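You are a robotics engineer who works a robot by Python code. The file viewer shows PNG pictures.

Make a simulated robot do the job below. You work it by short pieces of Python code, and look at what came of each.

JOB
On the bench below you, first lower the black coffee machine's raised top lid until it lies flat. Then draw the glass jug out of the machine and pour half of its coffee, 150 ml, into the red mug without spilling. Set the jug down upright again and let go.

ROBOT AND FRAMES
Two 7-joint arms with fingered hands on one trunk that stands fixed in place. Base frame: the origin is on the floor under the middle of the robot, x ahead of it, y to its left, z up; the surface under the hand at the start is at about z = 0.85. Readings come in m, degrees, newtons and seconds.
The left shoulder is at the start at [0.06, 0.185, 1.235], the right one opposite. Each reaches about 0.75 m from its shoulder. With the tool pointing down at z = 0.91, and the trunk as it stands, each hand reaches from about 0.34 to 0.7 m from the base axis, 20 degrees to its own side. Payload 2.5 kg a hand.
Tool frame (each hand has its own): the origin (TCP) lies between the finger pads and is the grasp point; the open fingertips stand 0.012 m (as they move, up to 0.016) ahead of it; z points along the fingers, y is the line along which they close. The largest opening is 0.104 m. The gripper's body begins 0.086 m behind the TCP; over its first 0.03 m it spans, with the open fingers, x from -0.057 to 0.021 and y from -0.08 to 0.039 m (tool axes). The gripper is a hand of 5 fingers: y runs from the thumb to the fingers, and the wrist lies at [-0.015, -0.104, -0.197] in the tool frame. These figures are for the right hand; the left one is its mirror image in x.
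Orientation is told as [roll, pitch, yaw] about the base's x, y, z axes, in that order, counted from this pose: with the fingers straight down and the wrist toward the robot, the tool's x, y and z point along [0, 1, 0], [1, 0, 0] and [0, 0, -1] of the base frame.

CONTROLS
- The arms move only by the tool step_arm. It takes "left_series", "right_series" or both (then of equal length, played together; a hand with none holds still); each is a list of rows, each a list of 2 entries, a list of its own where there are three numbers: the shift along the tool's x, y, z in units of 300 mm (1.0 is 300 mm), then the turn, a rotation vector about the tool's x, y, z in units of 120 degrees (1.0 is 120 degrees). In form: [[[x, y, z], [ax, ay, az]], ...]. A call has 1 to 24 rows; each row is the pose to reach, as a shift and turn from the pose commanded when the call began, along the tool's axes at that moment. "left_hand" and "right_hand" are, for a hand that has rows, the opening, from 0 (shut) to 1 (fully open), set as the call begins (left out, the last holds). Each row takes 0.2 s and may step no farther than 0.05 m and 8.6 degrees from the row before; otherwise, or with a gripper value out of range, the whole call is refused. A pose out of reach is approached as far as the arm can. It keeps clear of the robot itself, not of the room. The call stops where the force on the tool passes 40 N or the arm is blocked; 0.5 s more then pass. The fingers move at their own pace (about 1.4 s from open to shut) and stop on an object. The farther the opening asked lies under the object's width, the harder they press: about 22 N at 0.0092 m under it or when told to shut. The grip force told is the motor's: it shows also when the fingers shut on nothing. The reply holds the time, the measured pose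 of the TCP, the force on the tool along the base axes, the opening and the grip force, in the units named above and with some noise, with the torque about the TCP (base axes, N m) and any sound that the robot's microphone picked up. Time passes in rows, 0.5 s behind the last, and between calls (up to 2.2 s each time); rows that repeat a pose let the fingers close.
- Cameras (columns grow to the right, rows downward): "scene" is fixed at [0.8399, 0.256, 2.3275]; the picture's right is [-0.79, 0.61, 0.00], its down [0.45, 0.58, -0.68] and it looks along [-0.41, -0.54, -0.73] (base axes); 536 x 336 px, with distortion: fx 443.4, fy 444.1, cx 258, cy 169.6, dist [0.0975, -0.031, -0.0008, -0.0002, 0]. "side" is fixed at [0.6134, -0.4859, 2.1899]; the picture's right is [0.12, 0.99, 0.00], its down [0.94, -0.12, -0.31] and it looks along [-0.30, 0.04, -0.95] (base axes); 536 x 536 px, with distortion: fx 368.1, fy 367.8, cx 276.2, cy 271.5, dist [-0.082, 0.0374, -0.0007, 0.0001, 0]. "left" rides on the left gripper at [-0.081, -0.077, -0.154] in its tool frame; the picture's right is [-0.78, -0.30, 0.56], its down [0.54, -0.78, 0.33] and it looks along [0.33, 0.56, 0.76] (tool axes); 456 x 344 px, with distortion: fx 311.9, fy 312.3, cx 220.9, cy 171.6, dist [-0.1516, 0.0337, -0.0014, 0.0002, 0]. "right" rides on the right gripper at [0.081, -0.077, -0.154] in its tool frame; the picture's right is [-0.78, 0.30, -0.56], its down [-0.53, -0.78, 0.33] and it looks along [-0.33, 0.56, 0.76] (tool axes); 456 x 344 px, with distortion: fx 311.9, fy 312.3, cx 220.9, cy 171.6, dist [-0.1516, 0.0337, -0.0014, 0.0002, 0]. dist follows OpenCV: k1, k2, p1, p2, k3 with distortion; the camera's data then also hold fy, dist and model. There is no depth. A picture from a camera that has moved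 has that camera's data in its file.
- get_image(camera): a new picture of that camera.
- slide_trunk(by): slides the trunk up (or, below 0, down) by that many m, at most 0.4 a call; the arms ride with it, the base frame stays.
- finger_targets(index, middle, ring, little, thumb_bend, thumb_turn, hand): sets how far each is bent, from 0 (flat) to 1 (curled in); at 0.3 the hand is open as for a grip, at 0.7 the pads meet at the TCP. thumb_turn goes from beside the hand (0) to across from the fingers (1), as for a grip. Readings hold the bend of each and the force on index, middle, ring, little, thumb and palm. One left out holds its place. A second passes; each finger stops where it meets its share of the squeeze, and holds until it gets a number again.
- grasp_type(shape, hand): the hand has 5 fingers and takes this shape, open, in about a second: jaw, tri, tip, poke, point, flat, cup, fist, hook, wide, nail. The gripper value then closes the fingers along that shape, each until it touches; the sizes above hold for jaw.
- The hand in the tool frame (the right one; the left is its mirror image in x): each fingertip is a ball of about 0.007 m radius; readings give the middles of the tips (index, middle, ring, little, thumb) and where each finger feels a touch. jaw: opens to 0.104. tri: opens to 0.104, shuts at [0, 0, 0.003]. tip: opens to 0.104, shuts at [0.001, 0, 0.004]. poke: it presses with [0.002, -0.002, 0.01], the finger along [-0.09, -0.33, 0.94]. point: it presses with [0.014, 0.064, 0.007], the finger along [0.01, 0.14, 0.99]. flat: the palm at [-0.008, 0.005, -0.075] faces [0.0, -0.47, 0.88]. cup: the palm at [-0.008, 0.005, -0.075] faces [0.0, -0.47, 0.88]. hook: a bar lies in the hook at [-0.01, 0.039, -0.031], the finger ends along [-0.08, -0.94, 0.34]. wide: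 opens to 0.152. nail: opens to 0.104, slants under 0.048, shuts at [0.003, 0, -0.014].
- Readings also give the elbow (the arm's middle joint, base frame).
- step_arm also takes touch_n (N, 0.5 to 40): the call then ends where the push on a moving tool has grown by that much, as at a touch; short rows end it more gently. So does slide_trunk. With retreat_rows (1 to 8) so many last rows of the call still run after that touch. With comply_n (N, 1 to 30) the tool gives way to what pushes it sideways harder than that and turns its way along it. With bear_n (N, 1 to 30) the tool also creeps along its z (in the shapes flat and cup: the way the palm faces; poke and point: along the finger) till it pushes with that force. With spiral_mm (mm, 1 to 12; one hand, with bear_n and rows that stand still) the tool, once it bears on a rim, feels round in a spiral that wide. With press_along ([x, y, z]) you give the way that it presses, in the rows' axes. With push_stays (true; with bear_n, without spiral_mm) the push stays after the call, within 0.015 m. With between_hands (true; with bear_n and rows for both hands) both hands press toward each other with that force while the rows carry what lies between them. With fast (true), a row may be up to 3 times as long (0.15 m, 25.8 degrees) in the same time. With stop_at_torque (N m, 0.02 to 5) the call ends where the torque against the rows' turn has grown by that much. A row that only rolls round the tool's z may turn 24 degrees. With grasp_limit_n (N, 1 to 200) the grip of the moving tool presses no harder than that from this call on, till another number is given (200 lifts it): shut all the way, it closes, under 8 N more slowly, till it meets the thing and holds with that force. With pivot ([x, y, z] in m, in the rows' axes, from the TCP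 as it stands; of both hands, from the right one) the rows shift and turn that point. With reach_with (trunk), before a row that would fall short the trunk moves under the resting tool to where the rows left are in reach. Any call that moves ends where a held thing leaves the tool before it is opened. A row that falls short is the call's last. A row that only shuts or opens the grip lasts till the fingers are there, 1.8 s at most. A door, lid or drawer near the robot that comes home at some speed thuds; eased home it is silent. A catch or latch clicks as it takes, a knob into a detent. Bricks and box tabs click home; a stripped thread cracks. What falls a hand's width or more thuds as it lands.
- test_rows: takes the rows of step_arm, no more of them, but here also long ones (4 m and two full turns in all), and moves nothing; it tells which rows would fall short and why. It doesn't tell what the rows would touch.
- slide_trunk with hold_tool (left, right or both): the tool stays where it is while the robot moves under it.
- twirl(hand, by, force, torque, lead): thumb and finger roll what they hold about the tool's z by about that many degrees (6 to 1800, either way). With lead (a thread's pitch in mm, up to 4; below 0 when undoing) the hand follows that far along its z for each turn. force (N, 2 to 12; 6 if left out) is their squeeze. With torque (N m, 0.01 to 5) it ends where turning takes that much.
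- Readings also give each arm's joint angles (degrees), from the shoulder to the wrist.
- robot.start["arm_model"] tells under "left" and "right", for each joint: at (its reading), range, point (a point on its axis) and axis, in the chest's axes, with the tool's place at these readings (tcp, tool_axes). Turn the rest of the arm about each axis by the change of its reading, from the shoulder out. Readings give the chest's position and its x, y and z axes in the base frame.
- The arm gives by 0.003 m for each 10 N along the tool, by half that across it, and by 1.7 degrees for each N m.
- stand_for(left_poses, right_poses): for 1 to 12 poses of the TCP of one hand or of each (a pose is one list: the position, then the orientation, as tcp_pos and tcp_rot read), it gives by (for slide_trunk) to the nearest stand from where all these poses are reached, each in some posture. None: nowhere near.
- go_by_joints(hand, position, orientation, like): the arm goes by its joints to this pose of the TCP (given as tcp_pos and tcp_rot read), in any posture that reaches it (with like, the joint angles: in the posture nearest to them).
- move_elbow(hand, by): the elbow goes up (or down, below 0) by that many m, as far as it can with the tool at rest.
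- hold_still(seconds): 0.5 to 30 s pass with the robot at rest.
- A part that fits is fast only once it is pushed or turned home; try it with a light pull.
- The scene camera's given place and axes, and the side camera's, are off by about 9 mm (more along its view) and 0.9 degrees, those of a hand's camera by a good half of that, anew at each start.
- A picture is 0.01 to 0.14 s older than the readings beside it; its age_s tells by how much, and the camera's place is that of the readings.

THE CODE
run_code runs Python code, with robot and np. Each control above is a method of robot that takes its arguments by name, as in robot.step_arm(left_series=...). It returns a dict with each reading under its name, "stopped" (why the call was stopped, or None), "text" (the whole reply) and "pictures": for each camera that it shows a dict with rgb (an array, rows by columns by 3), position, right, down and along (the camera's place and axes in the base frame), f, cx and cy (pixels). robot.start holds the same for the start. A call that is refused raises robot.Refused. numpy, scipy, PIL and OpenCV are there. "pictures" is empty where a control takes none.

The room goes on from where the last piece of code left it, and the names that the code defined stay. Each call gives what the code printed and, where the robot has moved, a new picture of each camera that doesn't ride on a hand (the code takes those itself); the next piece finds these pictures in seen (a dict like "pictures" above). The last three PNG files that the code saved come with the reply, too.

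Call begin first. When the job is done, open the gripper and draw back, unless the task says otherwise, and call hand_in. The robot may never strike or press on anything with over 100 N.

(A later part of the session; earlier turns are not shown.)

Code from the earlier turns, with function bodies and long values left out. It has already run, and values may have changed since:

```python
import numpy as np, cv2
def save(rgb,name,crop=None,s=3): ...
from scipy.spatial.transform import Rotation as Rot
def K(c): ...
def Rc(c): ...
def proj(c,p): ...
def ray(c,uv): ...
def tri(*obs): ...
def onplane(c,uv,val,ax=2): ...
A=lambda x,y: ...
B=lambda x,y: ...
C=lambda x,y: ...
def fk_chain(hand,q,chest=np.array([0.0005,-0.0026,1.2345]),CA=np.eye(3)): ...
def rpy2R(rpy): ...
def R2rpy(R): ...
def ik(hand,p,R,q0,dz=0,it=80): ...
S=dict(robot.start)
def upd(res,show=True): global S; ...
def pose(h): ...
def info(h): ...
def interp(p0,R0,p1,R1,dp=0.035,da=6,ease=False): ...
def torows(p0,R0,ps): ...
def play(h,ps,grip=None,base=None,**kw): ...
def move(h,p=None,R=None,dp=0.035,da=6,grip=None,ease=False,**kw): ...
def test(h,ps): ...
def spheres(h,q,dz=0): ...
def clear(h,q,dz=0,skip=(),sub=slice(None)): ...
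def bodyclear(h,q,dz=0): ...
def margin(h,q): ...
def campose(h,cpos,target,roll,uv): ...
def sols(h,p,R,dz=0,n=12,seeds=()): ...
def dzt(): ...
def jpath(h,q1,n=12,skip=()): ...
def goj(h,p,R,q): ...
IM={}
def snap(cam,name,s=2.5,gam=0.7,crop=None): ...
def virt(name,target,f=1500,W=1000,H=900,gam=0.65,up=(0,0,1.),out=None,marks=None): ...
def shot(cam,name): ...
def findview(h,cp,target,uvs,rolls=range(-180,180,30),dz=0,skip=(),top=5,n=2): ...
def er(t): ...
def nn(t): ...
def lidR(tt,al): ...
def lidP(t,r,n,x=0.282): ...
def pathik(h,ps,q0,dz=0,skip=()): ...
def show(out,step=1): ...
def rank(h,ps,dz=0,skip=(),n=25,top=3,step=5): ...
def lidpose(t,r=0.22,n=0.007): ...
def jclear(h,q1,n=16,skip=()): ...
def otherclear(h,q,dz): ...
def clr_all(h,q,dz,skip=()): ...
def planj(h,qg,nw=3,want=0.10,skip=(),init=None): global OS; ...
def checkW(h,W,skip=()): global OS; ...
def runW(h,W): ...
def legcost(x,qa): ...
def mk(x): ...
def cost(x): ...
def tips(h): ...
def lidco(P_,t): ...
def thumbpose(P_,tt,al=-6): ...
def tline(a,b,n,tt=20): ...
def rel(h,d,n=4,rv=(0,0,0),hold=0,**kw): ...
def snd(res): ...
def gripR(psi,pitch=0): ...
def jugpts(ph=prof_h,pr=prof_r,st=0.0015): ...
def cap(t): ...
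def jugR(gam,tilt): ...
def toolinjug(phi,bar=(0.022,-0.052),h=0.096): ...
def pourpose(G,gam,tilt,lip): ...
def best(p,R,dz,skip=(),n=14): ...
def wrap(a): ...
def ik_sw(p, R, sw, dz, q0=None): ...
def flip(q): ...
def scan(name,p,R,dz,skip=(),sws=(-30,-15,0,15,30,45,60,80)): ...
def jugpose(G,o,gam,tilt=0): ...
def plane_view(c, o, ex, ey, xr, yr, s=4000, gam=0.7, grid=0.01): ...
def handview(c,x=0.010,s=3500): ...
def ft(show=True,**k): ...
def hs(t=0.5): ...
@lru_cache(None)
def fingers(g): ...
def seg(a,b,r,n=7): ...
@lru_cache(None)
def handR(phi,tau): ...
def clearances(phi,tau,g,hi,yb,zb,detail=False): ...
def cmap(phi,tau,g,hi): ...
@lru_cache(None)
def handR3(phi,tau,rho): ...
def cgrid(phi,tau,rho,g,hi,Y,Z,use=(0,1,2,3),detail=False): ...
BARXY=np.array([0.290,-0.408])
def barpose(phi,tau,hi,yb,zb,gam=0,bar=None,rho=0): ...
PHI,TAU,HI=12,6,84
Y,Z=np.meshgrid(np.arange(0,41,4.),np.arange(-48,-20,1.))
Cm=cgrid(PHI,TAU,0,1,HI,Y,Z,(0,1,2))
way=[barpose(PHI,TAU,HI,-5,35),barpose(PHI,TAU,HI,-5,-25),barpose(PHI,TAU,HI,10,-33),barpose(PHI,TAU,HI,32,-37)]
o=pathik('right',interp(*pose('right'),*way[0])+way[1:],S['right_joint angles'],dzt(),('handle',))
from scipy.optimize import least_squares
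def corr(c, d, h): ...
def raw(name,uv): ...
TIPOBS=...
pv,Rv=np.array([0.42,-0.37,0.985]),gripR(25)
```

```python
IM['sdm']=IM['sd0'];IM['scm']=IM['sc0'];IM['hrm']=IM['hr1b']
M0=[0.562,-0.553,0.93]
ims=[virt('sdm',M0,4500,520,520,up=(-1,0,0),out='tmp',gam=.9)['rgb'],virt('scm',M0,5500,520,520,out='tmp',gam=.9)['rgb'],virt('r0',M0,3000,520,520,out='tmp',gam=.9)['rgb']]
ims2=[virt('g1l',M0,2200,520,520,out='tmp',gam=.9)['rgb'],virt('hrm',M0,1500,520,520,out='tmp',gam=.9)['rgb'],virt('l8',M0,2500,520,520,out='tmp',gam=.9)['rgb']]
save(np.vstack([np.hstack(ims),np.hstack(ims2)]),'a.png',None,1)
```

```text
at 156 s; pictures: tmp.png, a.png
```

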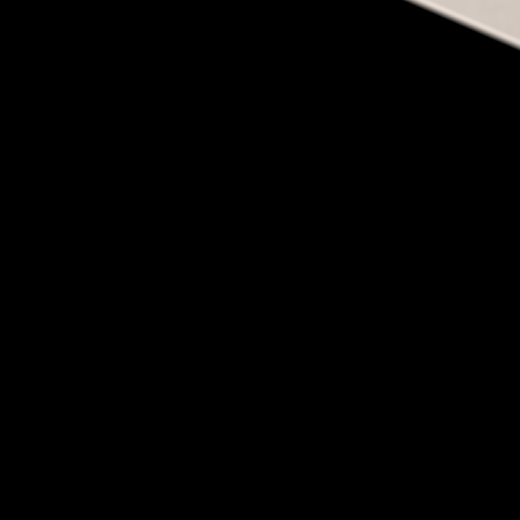

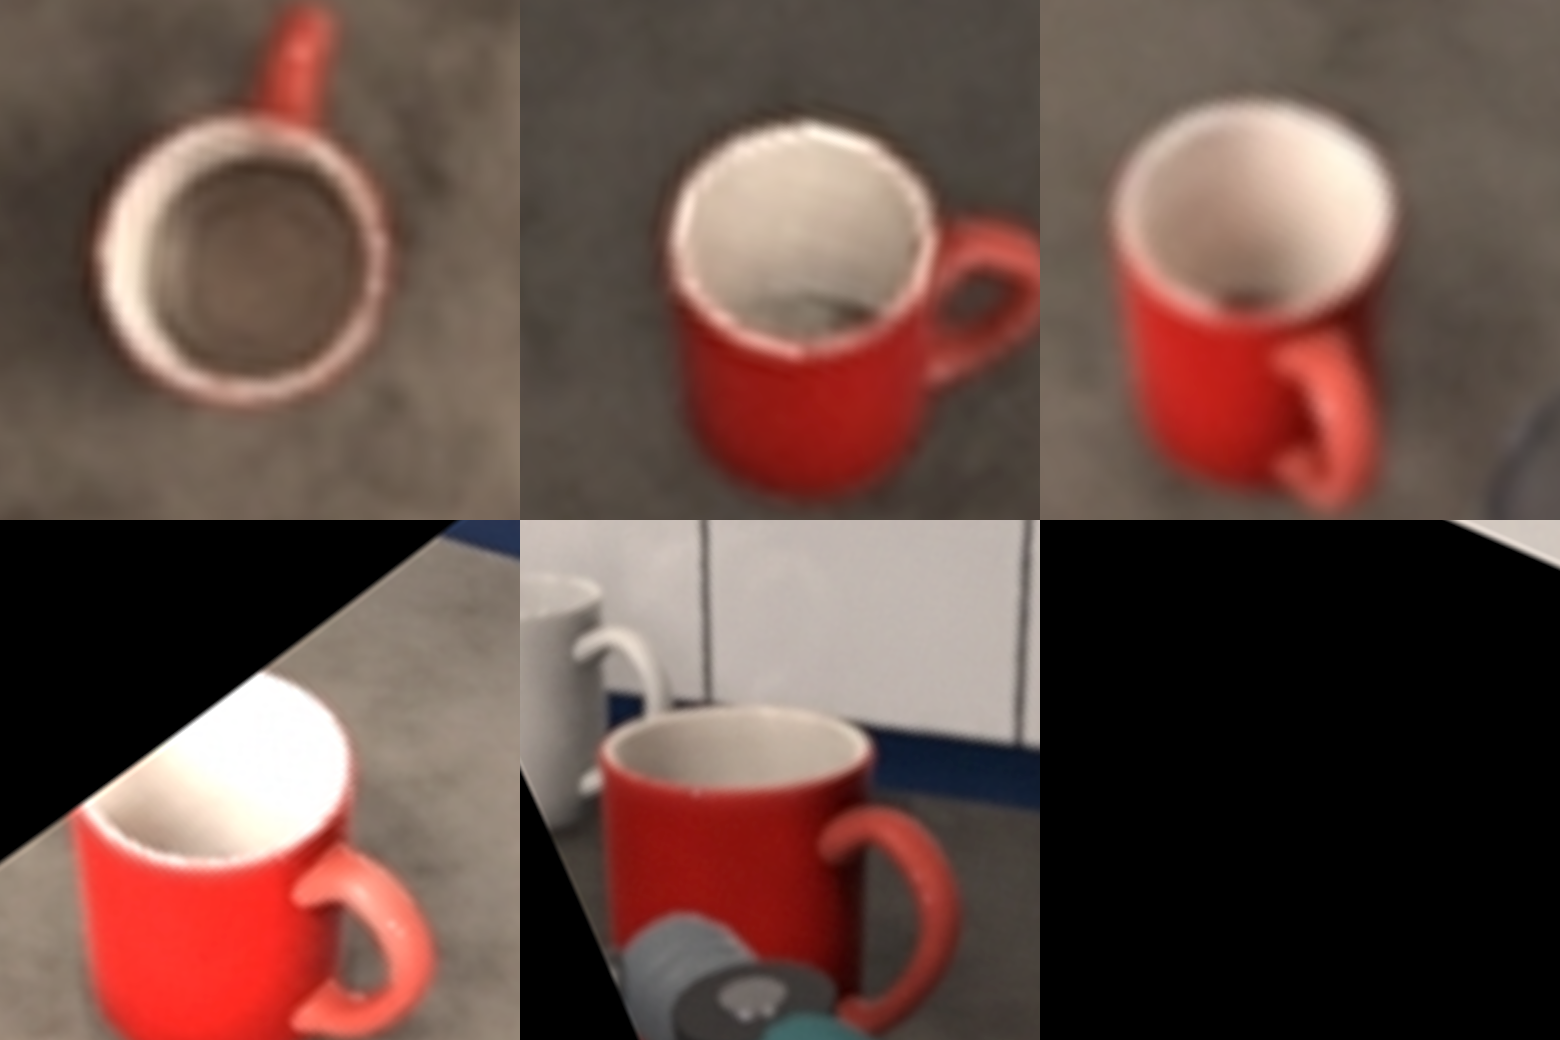

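```python
def camof(n): return 'scene' if n.startswith('sc') else 'side' if n.startswith('sd') else 'left' if (n[0]=='l' or n in('g1l','h1b')) else 'right'
OB={'switch':[('l1',(689,804)),('l2',(707,778)),('l3',(720,829)),('hr1b',(630,657))],
'collar':[('l1',(477,372)),('l2',(407,312)),('l3',(503,308))],
'rim':[('l1',(477,335)),('l2',(405,264)),('l3',(503,262)),('g1',(491,270)),('hr1b',(441,287))],
'tile103':[('l1',(214,289)),('l3',(31,287)),('g1',(101,233)),('hr1b',(172,214))],
'tile118':[('l4',(116,616)),('l5',(257,628)),('l6',(147,846)),('r4',(62,666))],
'tileT':[('l4',(119,299)),('l5',(258,335)),('l6',(148,463)),('r2',(55,583))],
'mug':[('sdm',(243,260)),('scm',(803-520,238)),('r0',(1254-1040,211)),('g1l',(213,768-520)),('hrm',(738-520,749-520))],
'tabL':[('l4',(324,147)),('l5',(413,171)),('r2',(392,490)),('r3',(365,451)),('sc0',(325,98)),('sd0',(138,415))],
'tabR':[('l4',(443,160)),('l5',(539,172)),('r2',(598,382)),('sc0',(438,54)),('sd0',(145,265))],
'spotA':[('l4',(293,302)),('l5',(367,323)),('sc0',(318,279)),('sd0',(236,522)),('r2',(399,734)),('r3',(362,790))],
'spotC':[('l4',(391,302)),('l5',(467,316)),('sc0',(405,236)),('sd0',(236,412)),('r2',(532,642)),('r3',(533,695))],
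'top1':[('l4',(818,805)),('sc0',(783,817)),('sd0',(848,446))],'top2':[('l4',(355,812)),('sc0',(500,862)),('sd0',(752,697))]}
OBR={k:[(n,raw(n,u)) for n,u in v] for k,v in OB.items()}
OBR['corner']=[('sc0',np.array(A(900,750))),('sd0',np.array(B(806,152)))]
BARO=[(n,raw(n,u)) for n,u in[('l1',(532,575)),('l2',(586,490)),('l3',(496,485)),('g1',(497,480)),('hr1b',(526,420))]]
names=list(OBR);CN=['left','right','scene','side']
X0=np.array([tri(*[(IM[n],u) for n,u in OBR[k]])[0] for k in names])
def resid(x):
    D={c:x[6*i:6*i+6] for i,c in enumerate(CN)};X=x[24:-2].reshape(-1,3);r=[]
    cc={n:corr(IM[n],D[camof(n)],0) for n in set([n for v in OBR.values() for n,_ in v]+[t[0] for t in TIPOBS])}
    for k,P_ in zip(names,X):
        for n,u in OBR[k]: r+=list((proj(cc[n],P_)[0]-u)/(0.5 if camof(n) in('scene','side') else 1.0))
    for n,P_,u in TIPOBS: r+=list((proj(cc[n],P_)[0]-u)/1.5)
    for n,u in BARO:
        o,d=ray(cc[n],u);v=x[-2:]-o[:2];r.append((d[0]*v[1]-d[1]*v[0])/np.linalg.norm(d[:2])/np.linalg.norm(v)*312)
    for c in CN: r+=list(D[c]/(np.array([.4,.4,.4,3,3,4]) if c in('left','right') else np.array([.7,.7,.7,6,6,12])))
    r.append((X[names.index('corner'),2]-0.85)/0.004)
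    return np.array(r)
sol=least_squares(resid,np.r_[np.zeros(24),X0.ravel(),BARXY],x_scale=np.r_[np.ones(24),np.full(X0.size+2,1e-3)],loss='soft_l1')
DC={c:sol.x[6*i:6*i+6] for i,c in enumerate(CN)}
for c in CN: print(c,DC[c].round(2))
for k,P_ in zip(names,sol.x[24:-2].reshape(-1,3)): print(k,P_.round(4))
print('bar',sol.x[-2:].round(4),np.sqrt((sol.fun**2).mean()),np.abs(sol.fun).max())
```

```text
left [-0.51 -0.3  -0.29 -1.13 -1.58  3.37]
right [ 0.44  0.22 -0.24 -0.76 -4.04  1.53]
scene [ 0.33  0.34  0.1   0.48  0.77 -5.58]
side [ 0.14 -0.42  1.14 -1.75  2.19 -6.4 ]
switch [ 0.231  -0.4285  0.8657]
collar [ 0.2906 -0.5055  1.0067]
rim [ 0.2904 -0.505   1.0206]
tile103 [ 0.3829 -0.3998  1.037 ]
tile118 [ 0.402  -0.7798  1.1759]
tileT [ 0.4024 -0.7809  1.3265]
mug [ 0.5718 -0.5439  0.9445]
tabL [ 0.3199 -0.7147  1.391 ]
tabR [ 0.2613 -0.7152  1.3908]
spotA [ 0.339  -0.6919  1.3136]
spotC [ 0.294  -0.6929  1.3165]
top1 [ 0.2529 -0.4478  1.1411]
top2 [ 0.3696 -0.4936  1.1407]
corner [ 0.0485 -0.2791  0.8496]
bar [ 0.2899 -0.4075] 4.102601498796817 34.98756620420505
at 156 s; pictures: none, as the robot has not moved
```

```python
OBR.pop('tile103')
OBR['t1']=[(n,raw(n,u)) for n,u in[('l1',(214,289)),('hr1b',(172,214))]]
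OBR['t2']=[(n,raw(n,u)) for n,u in[('l3',(31,287)),('g1',(101,233))]]
for k in('t1','t2'): print([onplane(IM[n],u,-0.78,1) for n,u in OBR[k]])
OBR.pop('t1');OBR.pop('t2')
names=list(OBR);X0=np.array([tri(*[(IM[n],u) for n,u in OBR[k]])[0] for k in names])
sol=least_squares(resid,np.r_[np.zeros(24),X0.ravel(),BARXY],x_scale=np.r_[np.ones(24),np.full(X0.size+2,1e-3)],loss='soft_l1')
DC={c:sol.x[6*i:6*i+6] for i,c in enumerate(CN)}
for c in CN: print(c,DC[c].round(2))
for k,P_ in zip(names,sol.x[24:-2].reshape(-1,3)): print(k,P_.round(4))
print('bar',sol.x[-2:].round(4),np.sqrt((sol.fun**2).mean()),np.abs(sol.fun).max())
def shot(cam,name):
    c=robot.get_image(camera=cam)['pictures'][cam];c=corr(c,DC[cam],0);IM[name]=c;return c
def cal(n): return corr(IM[n],DC[camof(n)],0)
c3=cal('l3');c2=cal('l2')
for n,u in dict(rimL=(346,262),rimR=(661,262),belL=(300,521),belR=(712,521),botL=(315,672),botR=(697,672),cofL=(313,585),cofR=(700,585)).items(): print(n,onplane(c3,raw('l3',u),-0.503,1))
for n,u in dict(ht=(520,277),hb=(520,335),bot=(574,668)).items(): print(n,onplane(c2,raw('l2',u),0.290,0))
print('basetop',onplane(c3,raw('l3',(500,780)),-0.428,1),onplane(c3,raw('l3',(500,893)),-0.428,1),onplane(c3,raw('l3',(500,125)),-0.428,1),'jug bottom front',onplane(c3,raw('l3',(500,712)),-0.445,1),'plate',onplane(c3,raw('l3',(500,745)),-0.438,1))
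print('mug',[onplane(cal('sdm'),raw('sdm',u),0.9445) for u in[(95,260),(392,260),(243,114),(243,406),(115,260),(368,260)]])
```

```text
[array([ 0.3996, -0.78  ,  1.0311]), array([ 0.399 , -0.78  ,  1.0281])]
[array([ 0.5556, -0.78  ,  1.0331]), array([ 0.5544, -0.78  ,  1.0245])]
left [-0.4  -0.32 -0.15 -0.8  -1.68  4.22]
right [ 0.4   0.29 -0.03 -0.73 -3.97  1.13]
scene [ 0.34  0.33  0.18  0.47  0.49 -5.86]
side [ 0.12 -0.43  1.24 -1.68  2.11 -6.51]
switch [ 0.2308 -0.4286  0.8665]
collar [ 0.2907 -0.5055  1.0069]
rim [ 0.2906 -0.505   1.021 ]
tile118 [ 0.4019 -0.7782  1.1763]
tileT [ 0.4026 -0.7803  1.3264]
mug [ 0.5715 -0.5429  0.9446]
tabL [ 0.3202 -0.7144  1.3911]
tabR [ 0.2615 -0.7151  1.3912]
spotA [ 0.3391 -0.6915  1.3137]
spotC [ 0.2941 -0.6926  1.3167]
top1 [ 0.253  -0.4475  1.1419]
top2 [ 0.3694 -0.4931  1.1412]
corner [ 0.0477 -0.2788  0.8498]
bar [ 0.2899 -0.4076] 0.5057562372230839 1.9233504755900033
rimL [ 0.3406 -0.503   1.0223]
rimR [ 0.2405 -0.503   1.0216]
belL [ 0.3569 -0.503   0.939 ]
belR [ 0.2237 -0.503   0.939 ]
botL [ 0.3528 -0.503   0.8891]
botR [ 0.2281 -0.503   0.8896]
cofL [ 0.353 -0.503  0.918]
cofR [ 0.2274 -0.503   0.9182]
ht [ 0.29   -0.4388  1.0144]
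hb [ 0.29   -0.4389  0.9989]
bot [ 0.29   -0.4131  0.9128]
basetop [ 0.2897 -0.428   0.8798] [ 0.2898 -0.428   0.8486] [ 0.2889 -0.428   1.0518] jug bottom front [ 0.2902 -0.445   0.8933] plate [ 0.29   -0.438   0.8862]
mug [array([ 0.5727, -0.5847,  0.9445]), array([ 0.5713, -0.502 ,  0.9445]), array([ 0.5313, -0.5442,  0.9445]), array([ 0.6126, -0.5427,  0.9445]), array([ 0.5726, -0.5791,  0.9445]), array([ 0.5714, -0.5086,  0.9445])]
at 156 s; pictures: none, as the robot has not moved
```

```python
ZB=0.8825;BARXY=np.array([0.2899,-0.4076]);MUG=np.array([0.5715,-0.543,0.9445]);J0=np.array([0.2905,-0.505,0.882])
rel('right',(0,0,0),3,grip=1.0);hs(1.5)
ft(little=0.28);hs(4)
def barin(bar=None,z=None):
    p,R=pose('right');b=BARXY if bar is None else bar
    zz=p[2]+( -0.010 - R[:2,0]@(b-p[:2]))/R[2,0]
    return (R.T@(np.r_[b,zz]-p)*1000).round(1),round((zz-ZB)*1000,1)
def touch(res): return [l for l in res['text'].split('\n') if 'right_touch' in l or 'sound' in l.lower()]
res=move('right',*barpose(PHI,TAU,HI,0,-24),dp=0.006,da=2,touch_n=2.5);info('right');print(barin(),touch(res))
def topview(name='tv',s=3500):
    c=shot('left',name);im,f=plane_view(c,[0,0,0.985],[1,0,0],[0,1,0],(0.19,0.39),(-0.50,-0.30),s,gam=.55,grid=0.02);return im
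save(np.hstack([topview(),cv2.resize(shot('right','g2')['rgb'],(928,700),interpolation=cv2.INTER_CUBIC)]),'a.png',None,1)
```

```text
hold [0.59, 0.53, 0.58, 0.68, 0.73, 0.13] [[9, 34, -16], [-10, 37, -11], [-27, 32, -16], [-46, 21, -31], [49, 49, -42]] [0.0, 0.0, 0.2, 0.0, 0.0, 0.0]
{'little': 0.28} t 159.4 fingers [0.59, 0.53, 0.58, 0.68, 0.73, 0.13] [[9, 34, -16], [-10, 37, -11], [-27, 32, -16], [-44, 19, -23], [49, 49, -42]] [0.0, 0.1, 0.0, 0.0, 0.0, 0.0]
hold [0.59, 0.53, 0.58, 0.33, 0.73, 0.13] [[9, 34, -16], [-10, 37, -11], [-27, 32, -16], [-47, 54, -18], [49, 49, -42]] [0.1, 0.0, 0.1, 0.0, 0.1, 0.1]
right t 166.0 p [0.295, -0.4305, 0.9793] rot [96.0, -1.4, -167.7] F [-0.2, 0.9, 0.2] T [0.0, 0.02, -0.01] w 0.0362 gf 0.1 
  q [5.1, 6.0, 1.7, 103.7, -97.9, -111.0, 159.9] elb [0.1027, -0.2148, 0.8792] chest [0.0039, -0.0008, 1.1451] ff [0.1, 0.1, 0.0, 0.0, 0.0, 0.0] bend [0.59, 0.53, 0.58, 0.33, 0.73, 0.13]
(array([-10. ,  -0.2, -24.6]), np.float64(84.3)) []
at 166 s; pictures: scene, side, a.png
```

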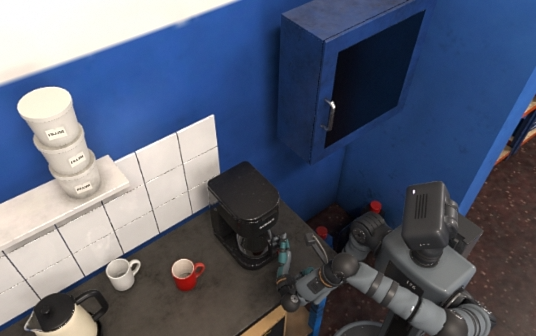

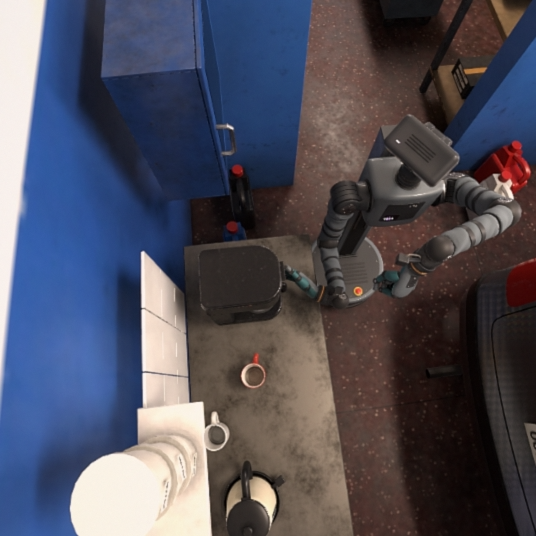

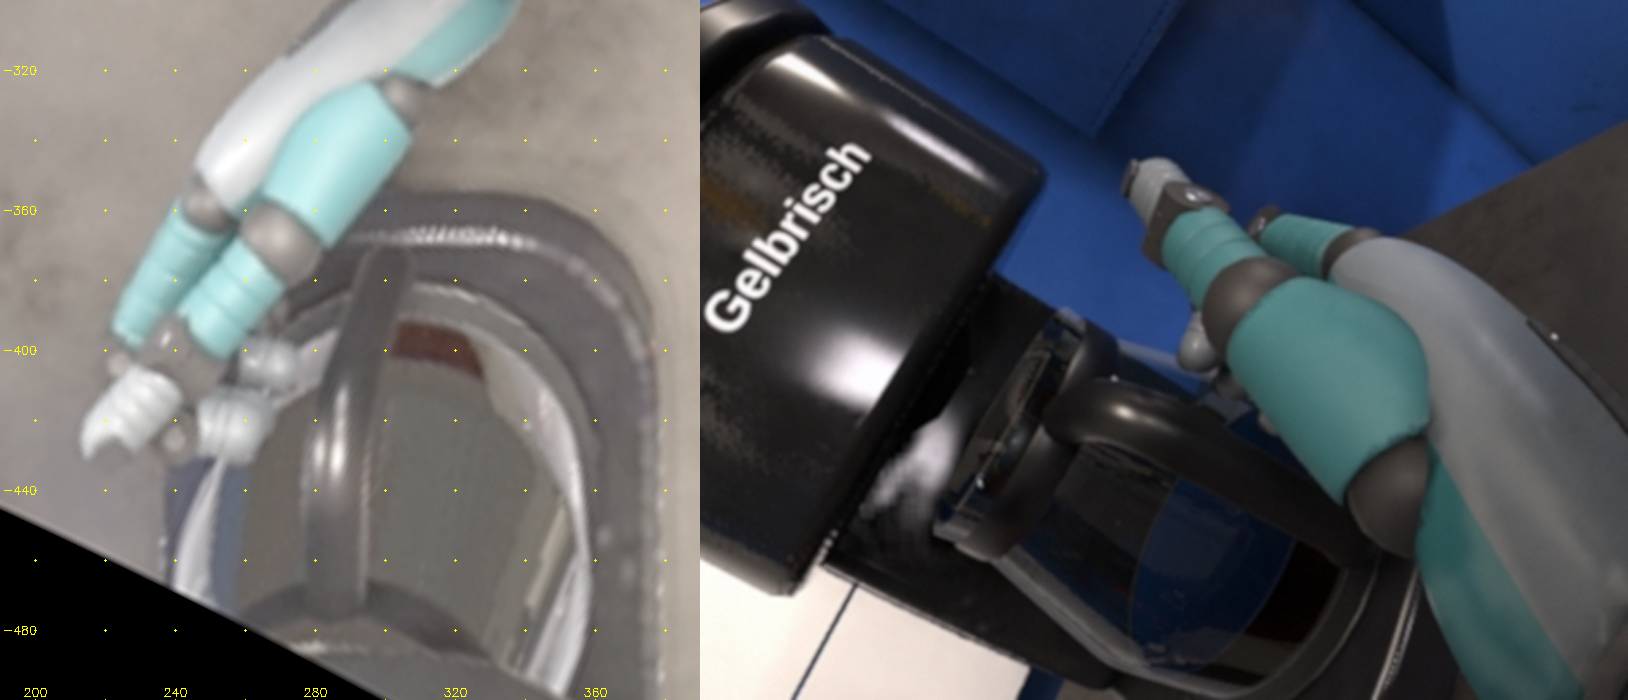

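```python
def tobar(yb,zb,hi,n=4,**kw):
    cur,h=barin();p,R=pose('right')
    d=-(R[:,1]*(yb-cur[1])+R[:,2]*(zb-cur[2]))/1000;d=d+R[:,0]/R[2,0]*(-d[2]+(hi-h)/1000)
    res=rel('right',d,n,**kw);print(barin(),S['right_finger forces'],S['right_wrist_force'],touch(res));return res
for yb,zb in[(8,-30),(15,-34),(20,-36),(25,-37),(30,-38),(34,-38)]:
    res=tobar(yb,zb,82.5,touch_n=2.5)
    if res.get('stopped') or max(S['right_finger forces'])>0.35: break
save(np.hstack([topview(),cv2.resize(shot('right','g2')['rgb'],(928,700),interpolation=cv2.INTER_CUBIC)]),'a.png',None,1)
```

```text
(array([-10. ,   6.3, -29.1]), np.float64(82.3)) [0.0, 0.1, 0.0, 0.0, 0.0, 0.0] [0.4, -0.4, -0.8] []
(array([-10. ,  16. , -33.9]), np.float64(81.3)) [0.0, 0.0, 0.0, 0.0, 0.0, 0.1] [-0.1, 0.1, 0.3] []
(array([-10. ,  20. , -37.6]), np.float64(82.8)) [0.0, 0.1, 0.0, 0.0, 0.0, 0.1] [-0.7, 0.3, 0.1] []
(array([-10. ,  24.7, -36.8]), np.float64(83.0)) [0.0, 0.0, 0.1, 0.0, 0.0, 0.0] [-0.5, -0.8, 0.1] []
(array([-10. ,  28.8, -38.5]), np.float64(83.1)) [0.0, 0.0, 0.0, 1.4, 0.1, 0.0] [-0.5, 0.7, 0.1] ['right_touch: [-, -, -, [-0.0472, 0.0334, -0.0474], -]']
at 172 s; pictures: scene, side, a.png
```

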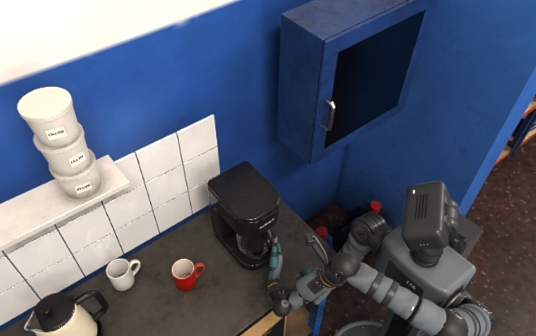

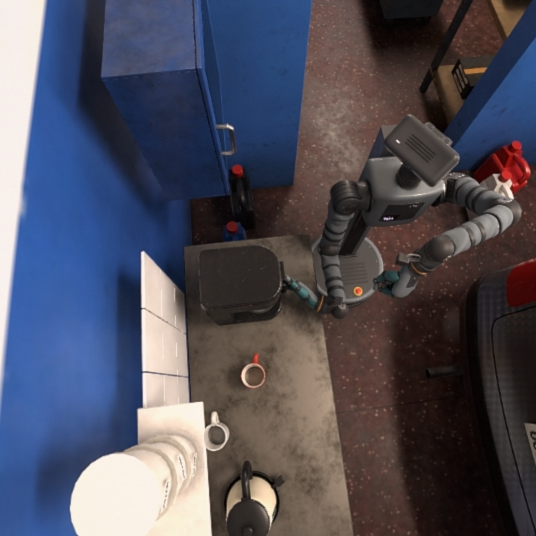

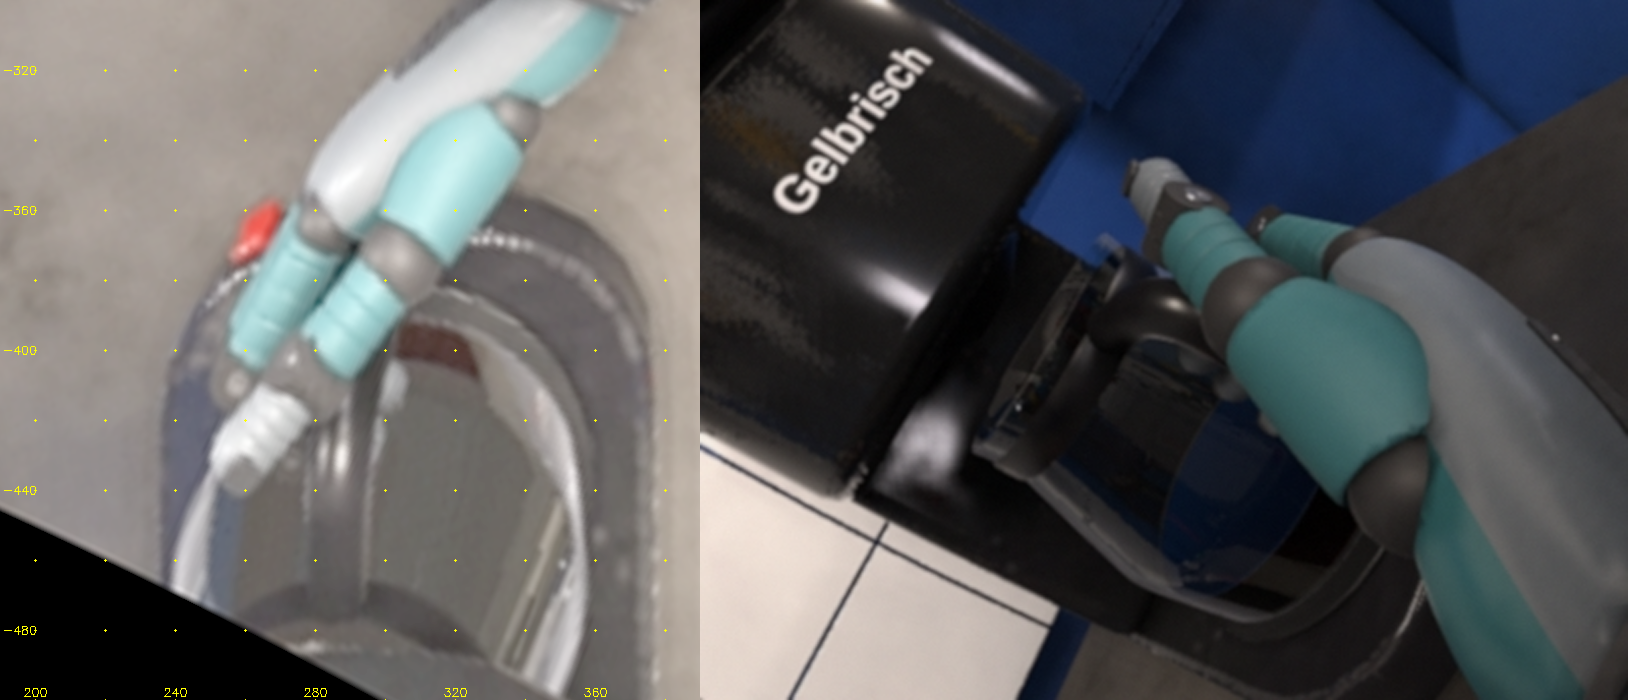

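```python
def st(res):
    print('  w',S['right_grip_width'],'gf',S['right_finger_force'],'ff',S['right_finger forces'],'F',S['right_wrist_force'],'T',S['right_ft_torque'],(np.array(S['right_fingertips'])*1000).round().astype(int).tolist(),touch(res))
res=tobar(25,-39.5,83,n=3)
res=tobar(22.5,-42.5,83,n=4,grip=0.75,grasp_limit_n=8,hold=3);st(res)
save(np.hstack([topview(),cv2.resize(shot('right','g2')['rgb'],(928,700),interpolation=cv2.INTER_CUBIC)]),'a.png',None,1)
```

```text
(array([-10. ,  27.6, -39. ]), np.float64(82.1)) [0.1, 0.0, 0.0, 0.0, 0.0, 0.0] [-0.4, 0.1, -0.1] []
(array([-10. ,  20.5, -43.3]), np.float64(83.9)) [0.0, 0.1, 0.6, 2.0, 0.0, 0.0] [0.5, -1.8, 0.5] ['right_touch: [-, -, [-0.031, 0.0319, -0.0148], [-0.0466, 0.0103, -0.041], -]']
  w 0.0281 gf 0.7 ff [0.0, 0.1, 0.6, 2.0, 0.0, 0.0] F [0.5, -1.8, 0.5] T [-0.02, -0.03, 0.0] [[7, 18, -25], [-10, 19, -21], [-27, 15, -25], [-45, 8, -36], [46, 50, -43]] ['right_touch: [-, -, [-0.031, 0.0319, -0.0148], [-0.0466, 0.0103, -0.041], -]']
at 175 s; pictures: scene, side, a.png
```

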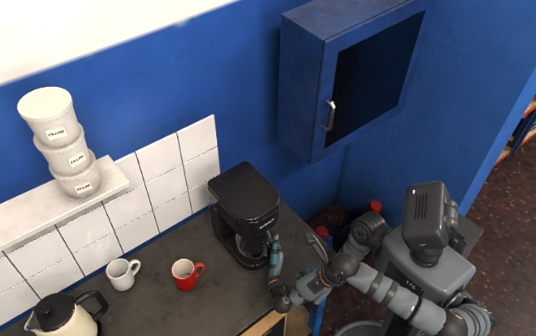

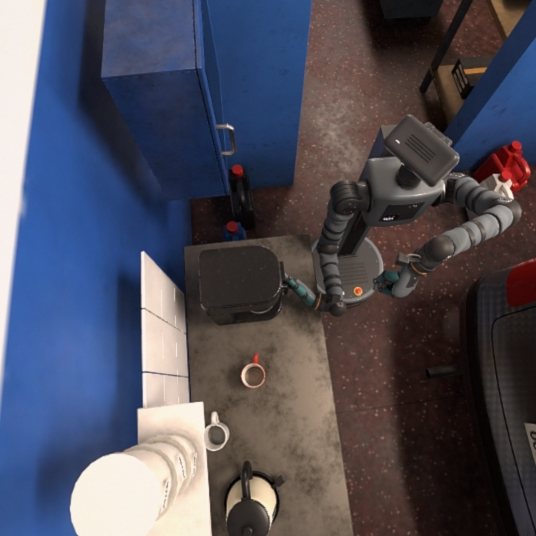

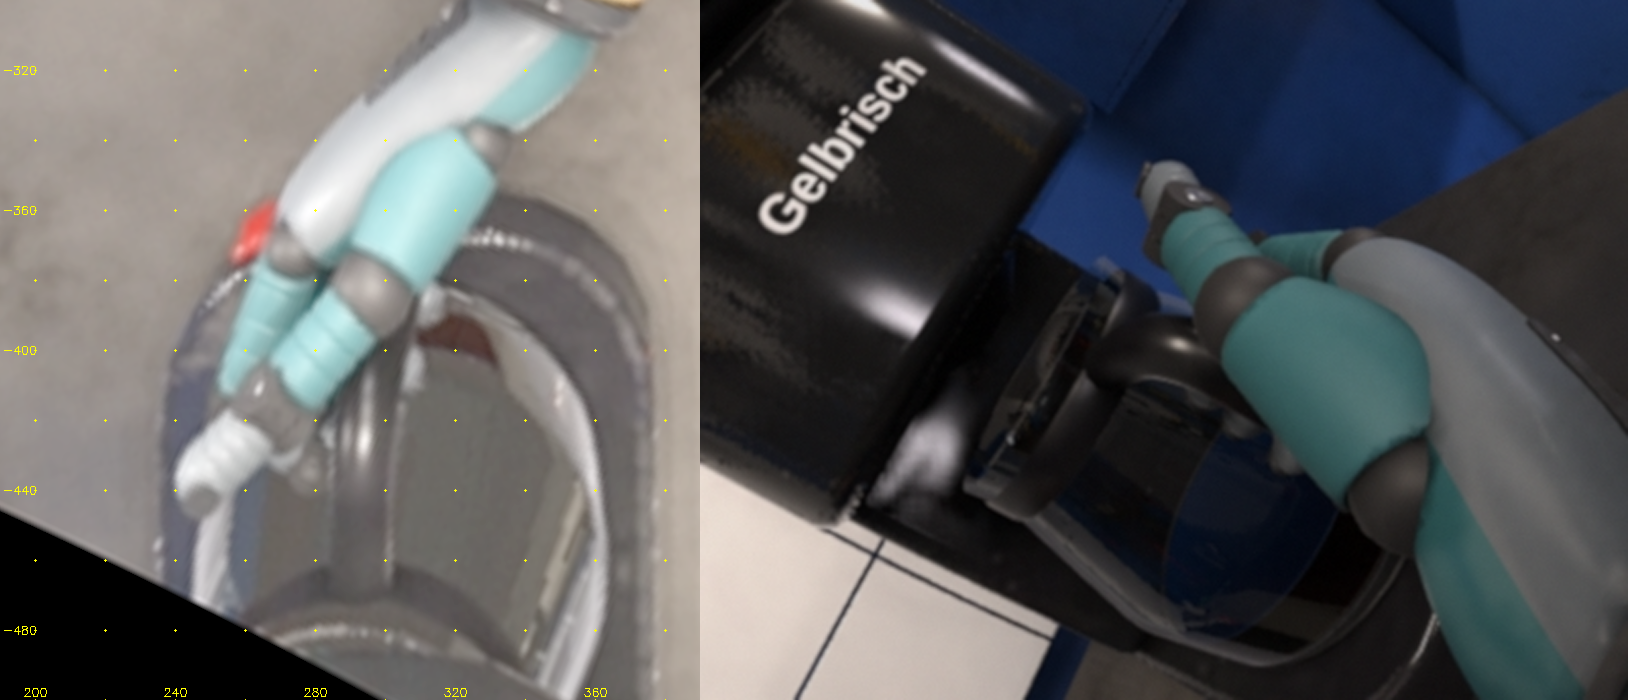

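```python
res=rel('right',(0,0,0),5,grip=0.5);st(res)
res=rel('right',(0,0,0),6,grip=0.25);st(res)
save(np.hstack([topview(),cv2.resize(shot('right','g2')['rgb'],(928,700),interpolation=cv2.INTER_CUBIC)]),'a.png',None,1)
```

```text
w 0.0226 gf 8.1 ff [1.4, 0.0, 1.3, 2.0, 0.0, 0.0] F [-0.3, -2.0, 0.3] T [-0.02, 0.02, 0.07] [[7, 12, -31], [-10, 13, -29], [-27, 9, -33], [-44, 7, -39], [39, 53, -43]] ['right_touch: [[0.0077, 0.0127, -0.0367], -, [-0.031, 0.0244, -0.0181], [-0.0454, 0.008, -0.0426], -]']
  w 0.0188 gf 8.1 ff [2.7, 0.0, 8.8, 2.0, 0.1, 0.1] F [-1.0, -1.1, 3.0] T [0.03, 0.11, -0.04] [[7, 10, -33], [-10, 10, -33], [-27, 5, -38], [-44, 4, -42], [39, 53, -43]] ['right_touch: [[0.0078, 0.0113, -0.0394], -, [-0.0342, 0.018, -0.0213], [-0.0435, 0.0064, -0.0457], -]']
at 178 s; pictures: scene, side, a.png
```

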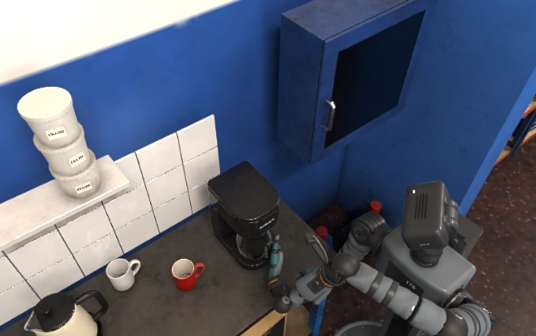

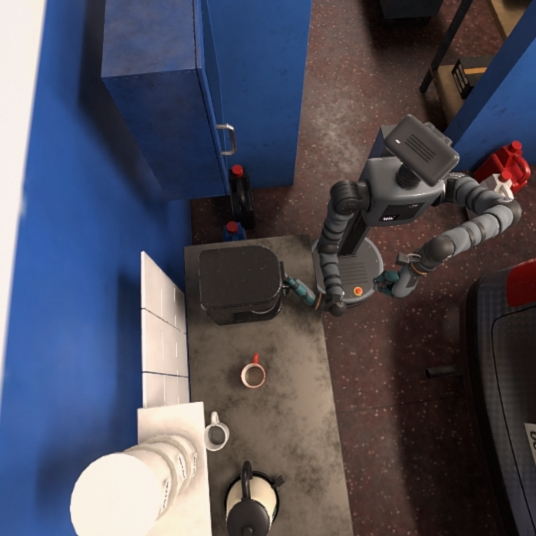

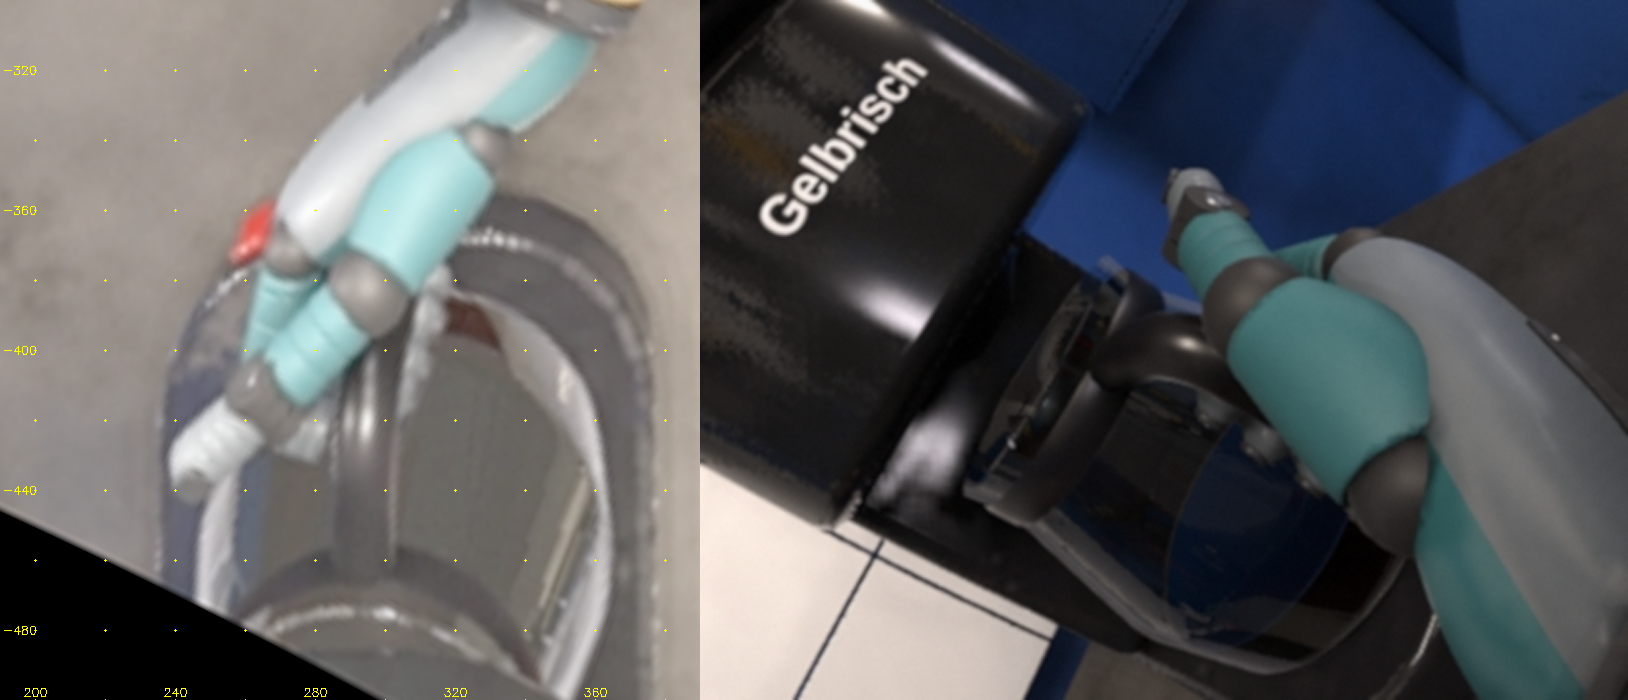

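```python
res=rel('right',(0,0,0),8,grip=0.0,grasp_limit_n=200);st(res)
res=upd(robot.hold_still(seconds=1.5));st(res);info('right')
save(np.hstack([topview(),cv2.resize(shot('right','g2')['rgb'],(928,700),interpolation=cv2.INTER_CUBIC)]),'a.png',None,1)
```

```text
w 0.0093 gf 22.4 ff [1.7, 2.7, 12.5, 1.9, 0.0, 0.1] F [-2.2, -0.7, 0.7] T [0.05, 0.11, -0.01] [[7, 2, -44], [-10, 4, -46], [-27, 3, -49], [-44, -1, -48], [38, 52, -43]] ['right_touch: [[0.0076, 0.0064, -0.0481], [-0.01, 0.0061, -0.0504], [-0.0302, 0.0093, -0.0275], [-0.0467, 0.0186, -0.0635], -]']
  w 0.0054 gf 22.1 ff [3.7, 4.5, 9.9, 6.3, 7.0, 0.1] F [-2.2, -1.2, 1.1] T [0.07, 0.33, 0.01] [[8, 0, -51], [-10, 2, -52], [-27, 1, -52], [-44, -2, -51], [51, 48, -41]] ['right_touch: [[0.0067, 0.0043, -0.0541], [-0.01, 0.0042, -0.0551], [-0.0272, 0.0043, -0.0562], [-0.048, 0.0175, -0.0665], [0.0237, 0.0073, -0.0645]]']
right t 182.0 p [0.3187, -0.4439, 0.9804] rot [95.8, -1.9, -167.5] F [-2.2, -1.2, 1.1] T [0.07, 0.33, 0.01] w 0.0054 gf 22.1 
  q [10.2, 7.0, 2.7, 97.3, -96.3, -109.6, 160.9] elb [0.1275, -0.2191, 0.8873] chest [0.003, -0.0024, 1.1445] ff [3.7, 4.5, 9.9, 6.3, 7.0, 0.1] bend [0.94, 0.95, 0.92, 0.87, 0.73, 0.13]
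at 182 s; pictures: scene, side, a.png
```

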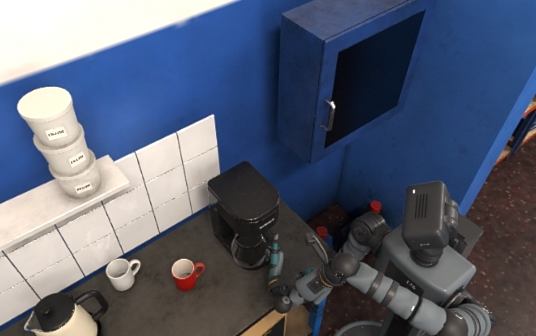

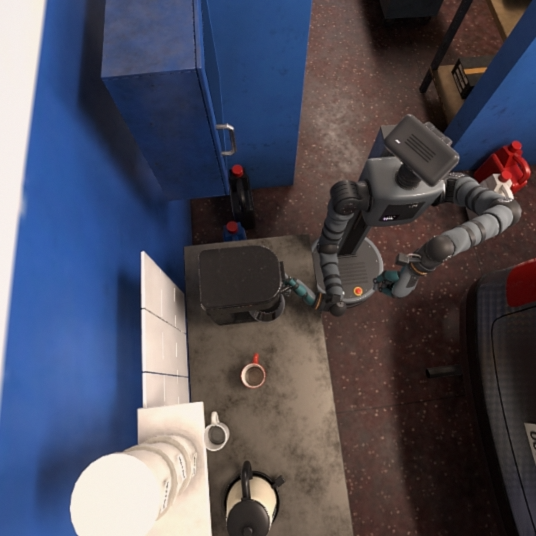

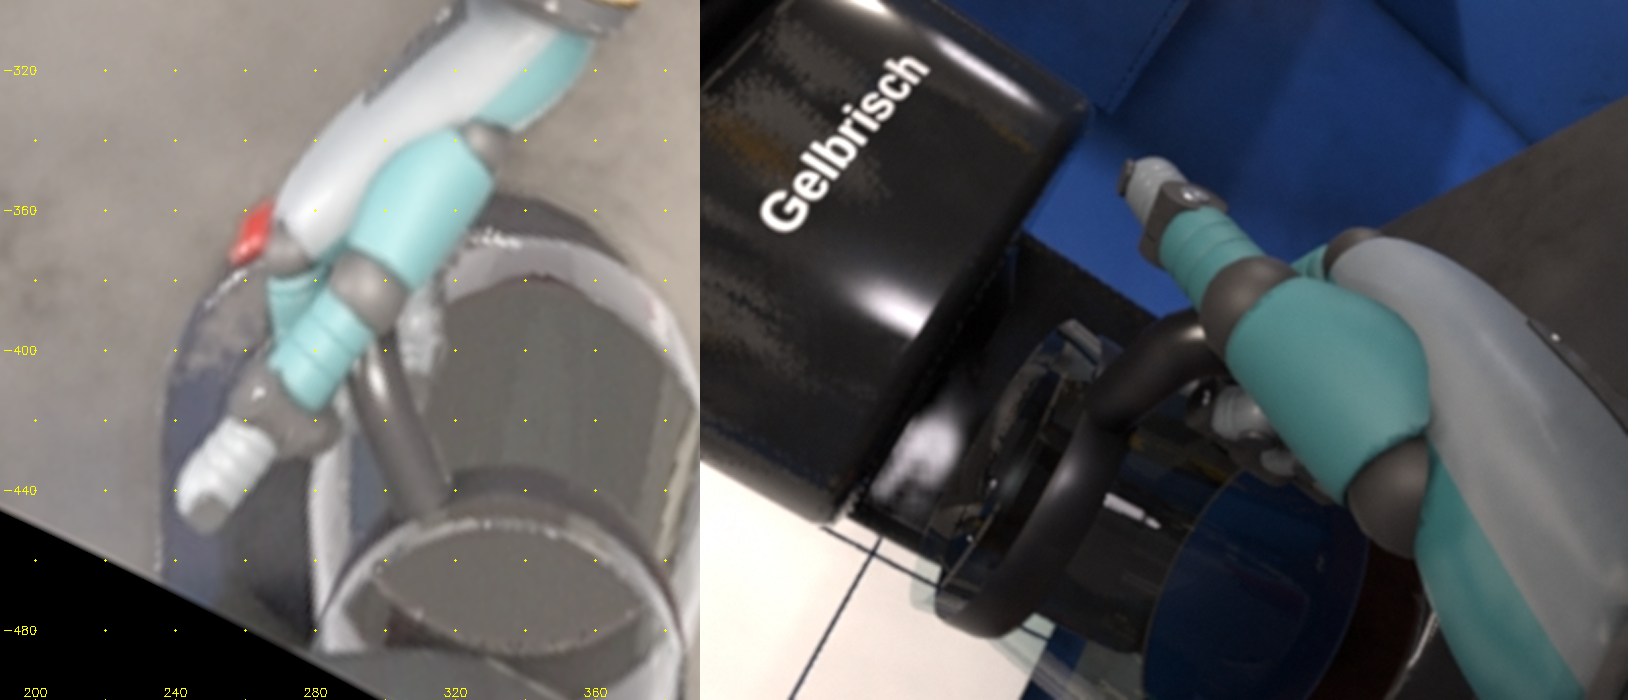

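```python
for i in range(3):
    res=rel('right',(0,0,0.0035),3,hold=4);print(S['right_tcp_pos'],S['right_tcp_rot']);st(res)
save(np.hstack([topview(),cv2.resize(shot('right','g2')['rgb'],(928,700),interpolation=cv2.INTER_CUBIC)]),'a.png',None,1)
shot('scene','sc3');virt('sc3',[0.33,-0.46,0.95],5000,gam=.5)
```

```text
[0.3207, -0.4438, 0.9827] [96.1, -1.9, -167.5]
  w 0.0024 gf 22.0 ff [2.6, 3.6, 3.8, 7.5, 4.6, 0.1] F [-0.4, -1.3, 0.2] T [0.01, 0.24, 0.04] [[7, -2, -54], [-10, -4, -56], [-27, -3, -57], [-44, -1, -55], [50, 48, -41]] ['right_touch: [[0.0073, 0.0013, -0.0556], [-0.0098, 0.0018, -0.0581], [-0.0265, 0.0024, -0.059], [-0.0481, 0.0168, -0.0682], [0.0222, 0.0078, -0.0648]]']
[0.3185, -0.4435, 0.9851] [96.0, -1.7, -167.7]
  w 0.0016 gf 21.7 ff [6.5, 3.3, 2.4, 9.2, 1.4, 1.4] F [-1.0, -0.2, -3.5] T [-0.06, 0.1, -0.06] [[7, -5, -61], [-10, -5, -64], [-27, -4, -61], [-44, -1, -58], [50, 48, -41]] ['right_touch: [[0.01, 0.0166, -0.0579], [-0.0098, -0.0001, -0.0641], [-0.0275, 0.0003, -0.0634], [-0.0485, 0.0165, -0.0697], [0.0235, 0.0072, -0.0641]]']
[0.3217, -0.4432, 0.988] [95.9, -1.7, -167.7]
  w 0.0016 gf 22.2 ff [11.3, 4.6, 5.1, 9.1, 1.7, 5.5] F [-1.3, -0.5, -5.9] T [0.01, 0.16, -0.01] [[8, -5, -64], [-10, -5, -68], [-27, -6, -66], [-44, -1, -59], [50, 48, -41]] ['right_touch: [[0.0095, 0.0154, -0.0592], [-0.0104, 0.0002, -0.0674], [-0.0268, -0.0012, -0.0672], [-0.0479, 0.0164, -0.072], [0.0232, 0.0059, -0.064]]']
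at 188 s; pictures: scene, side, a.png, sc3v.png
```

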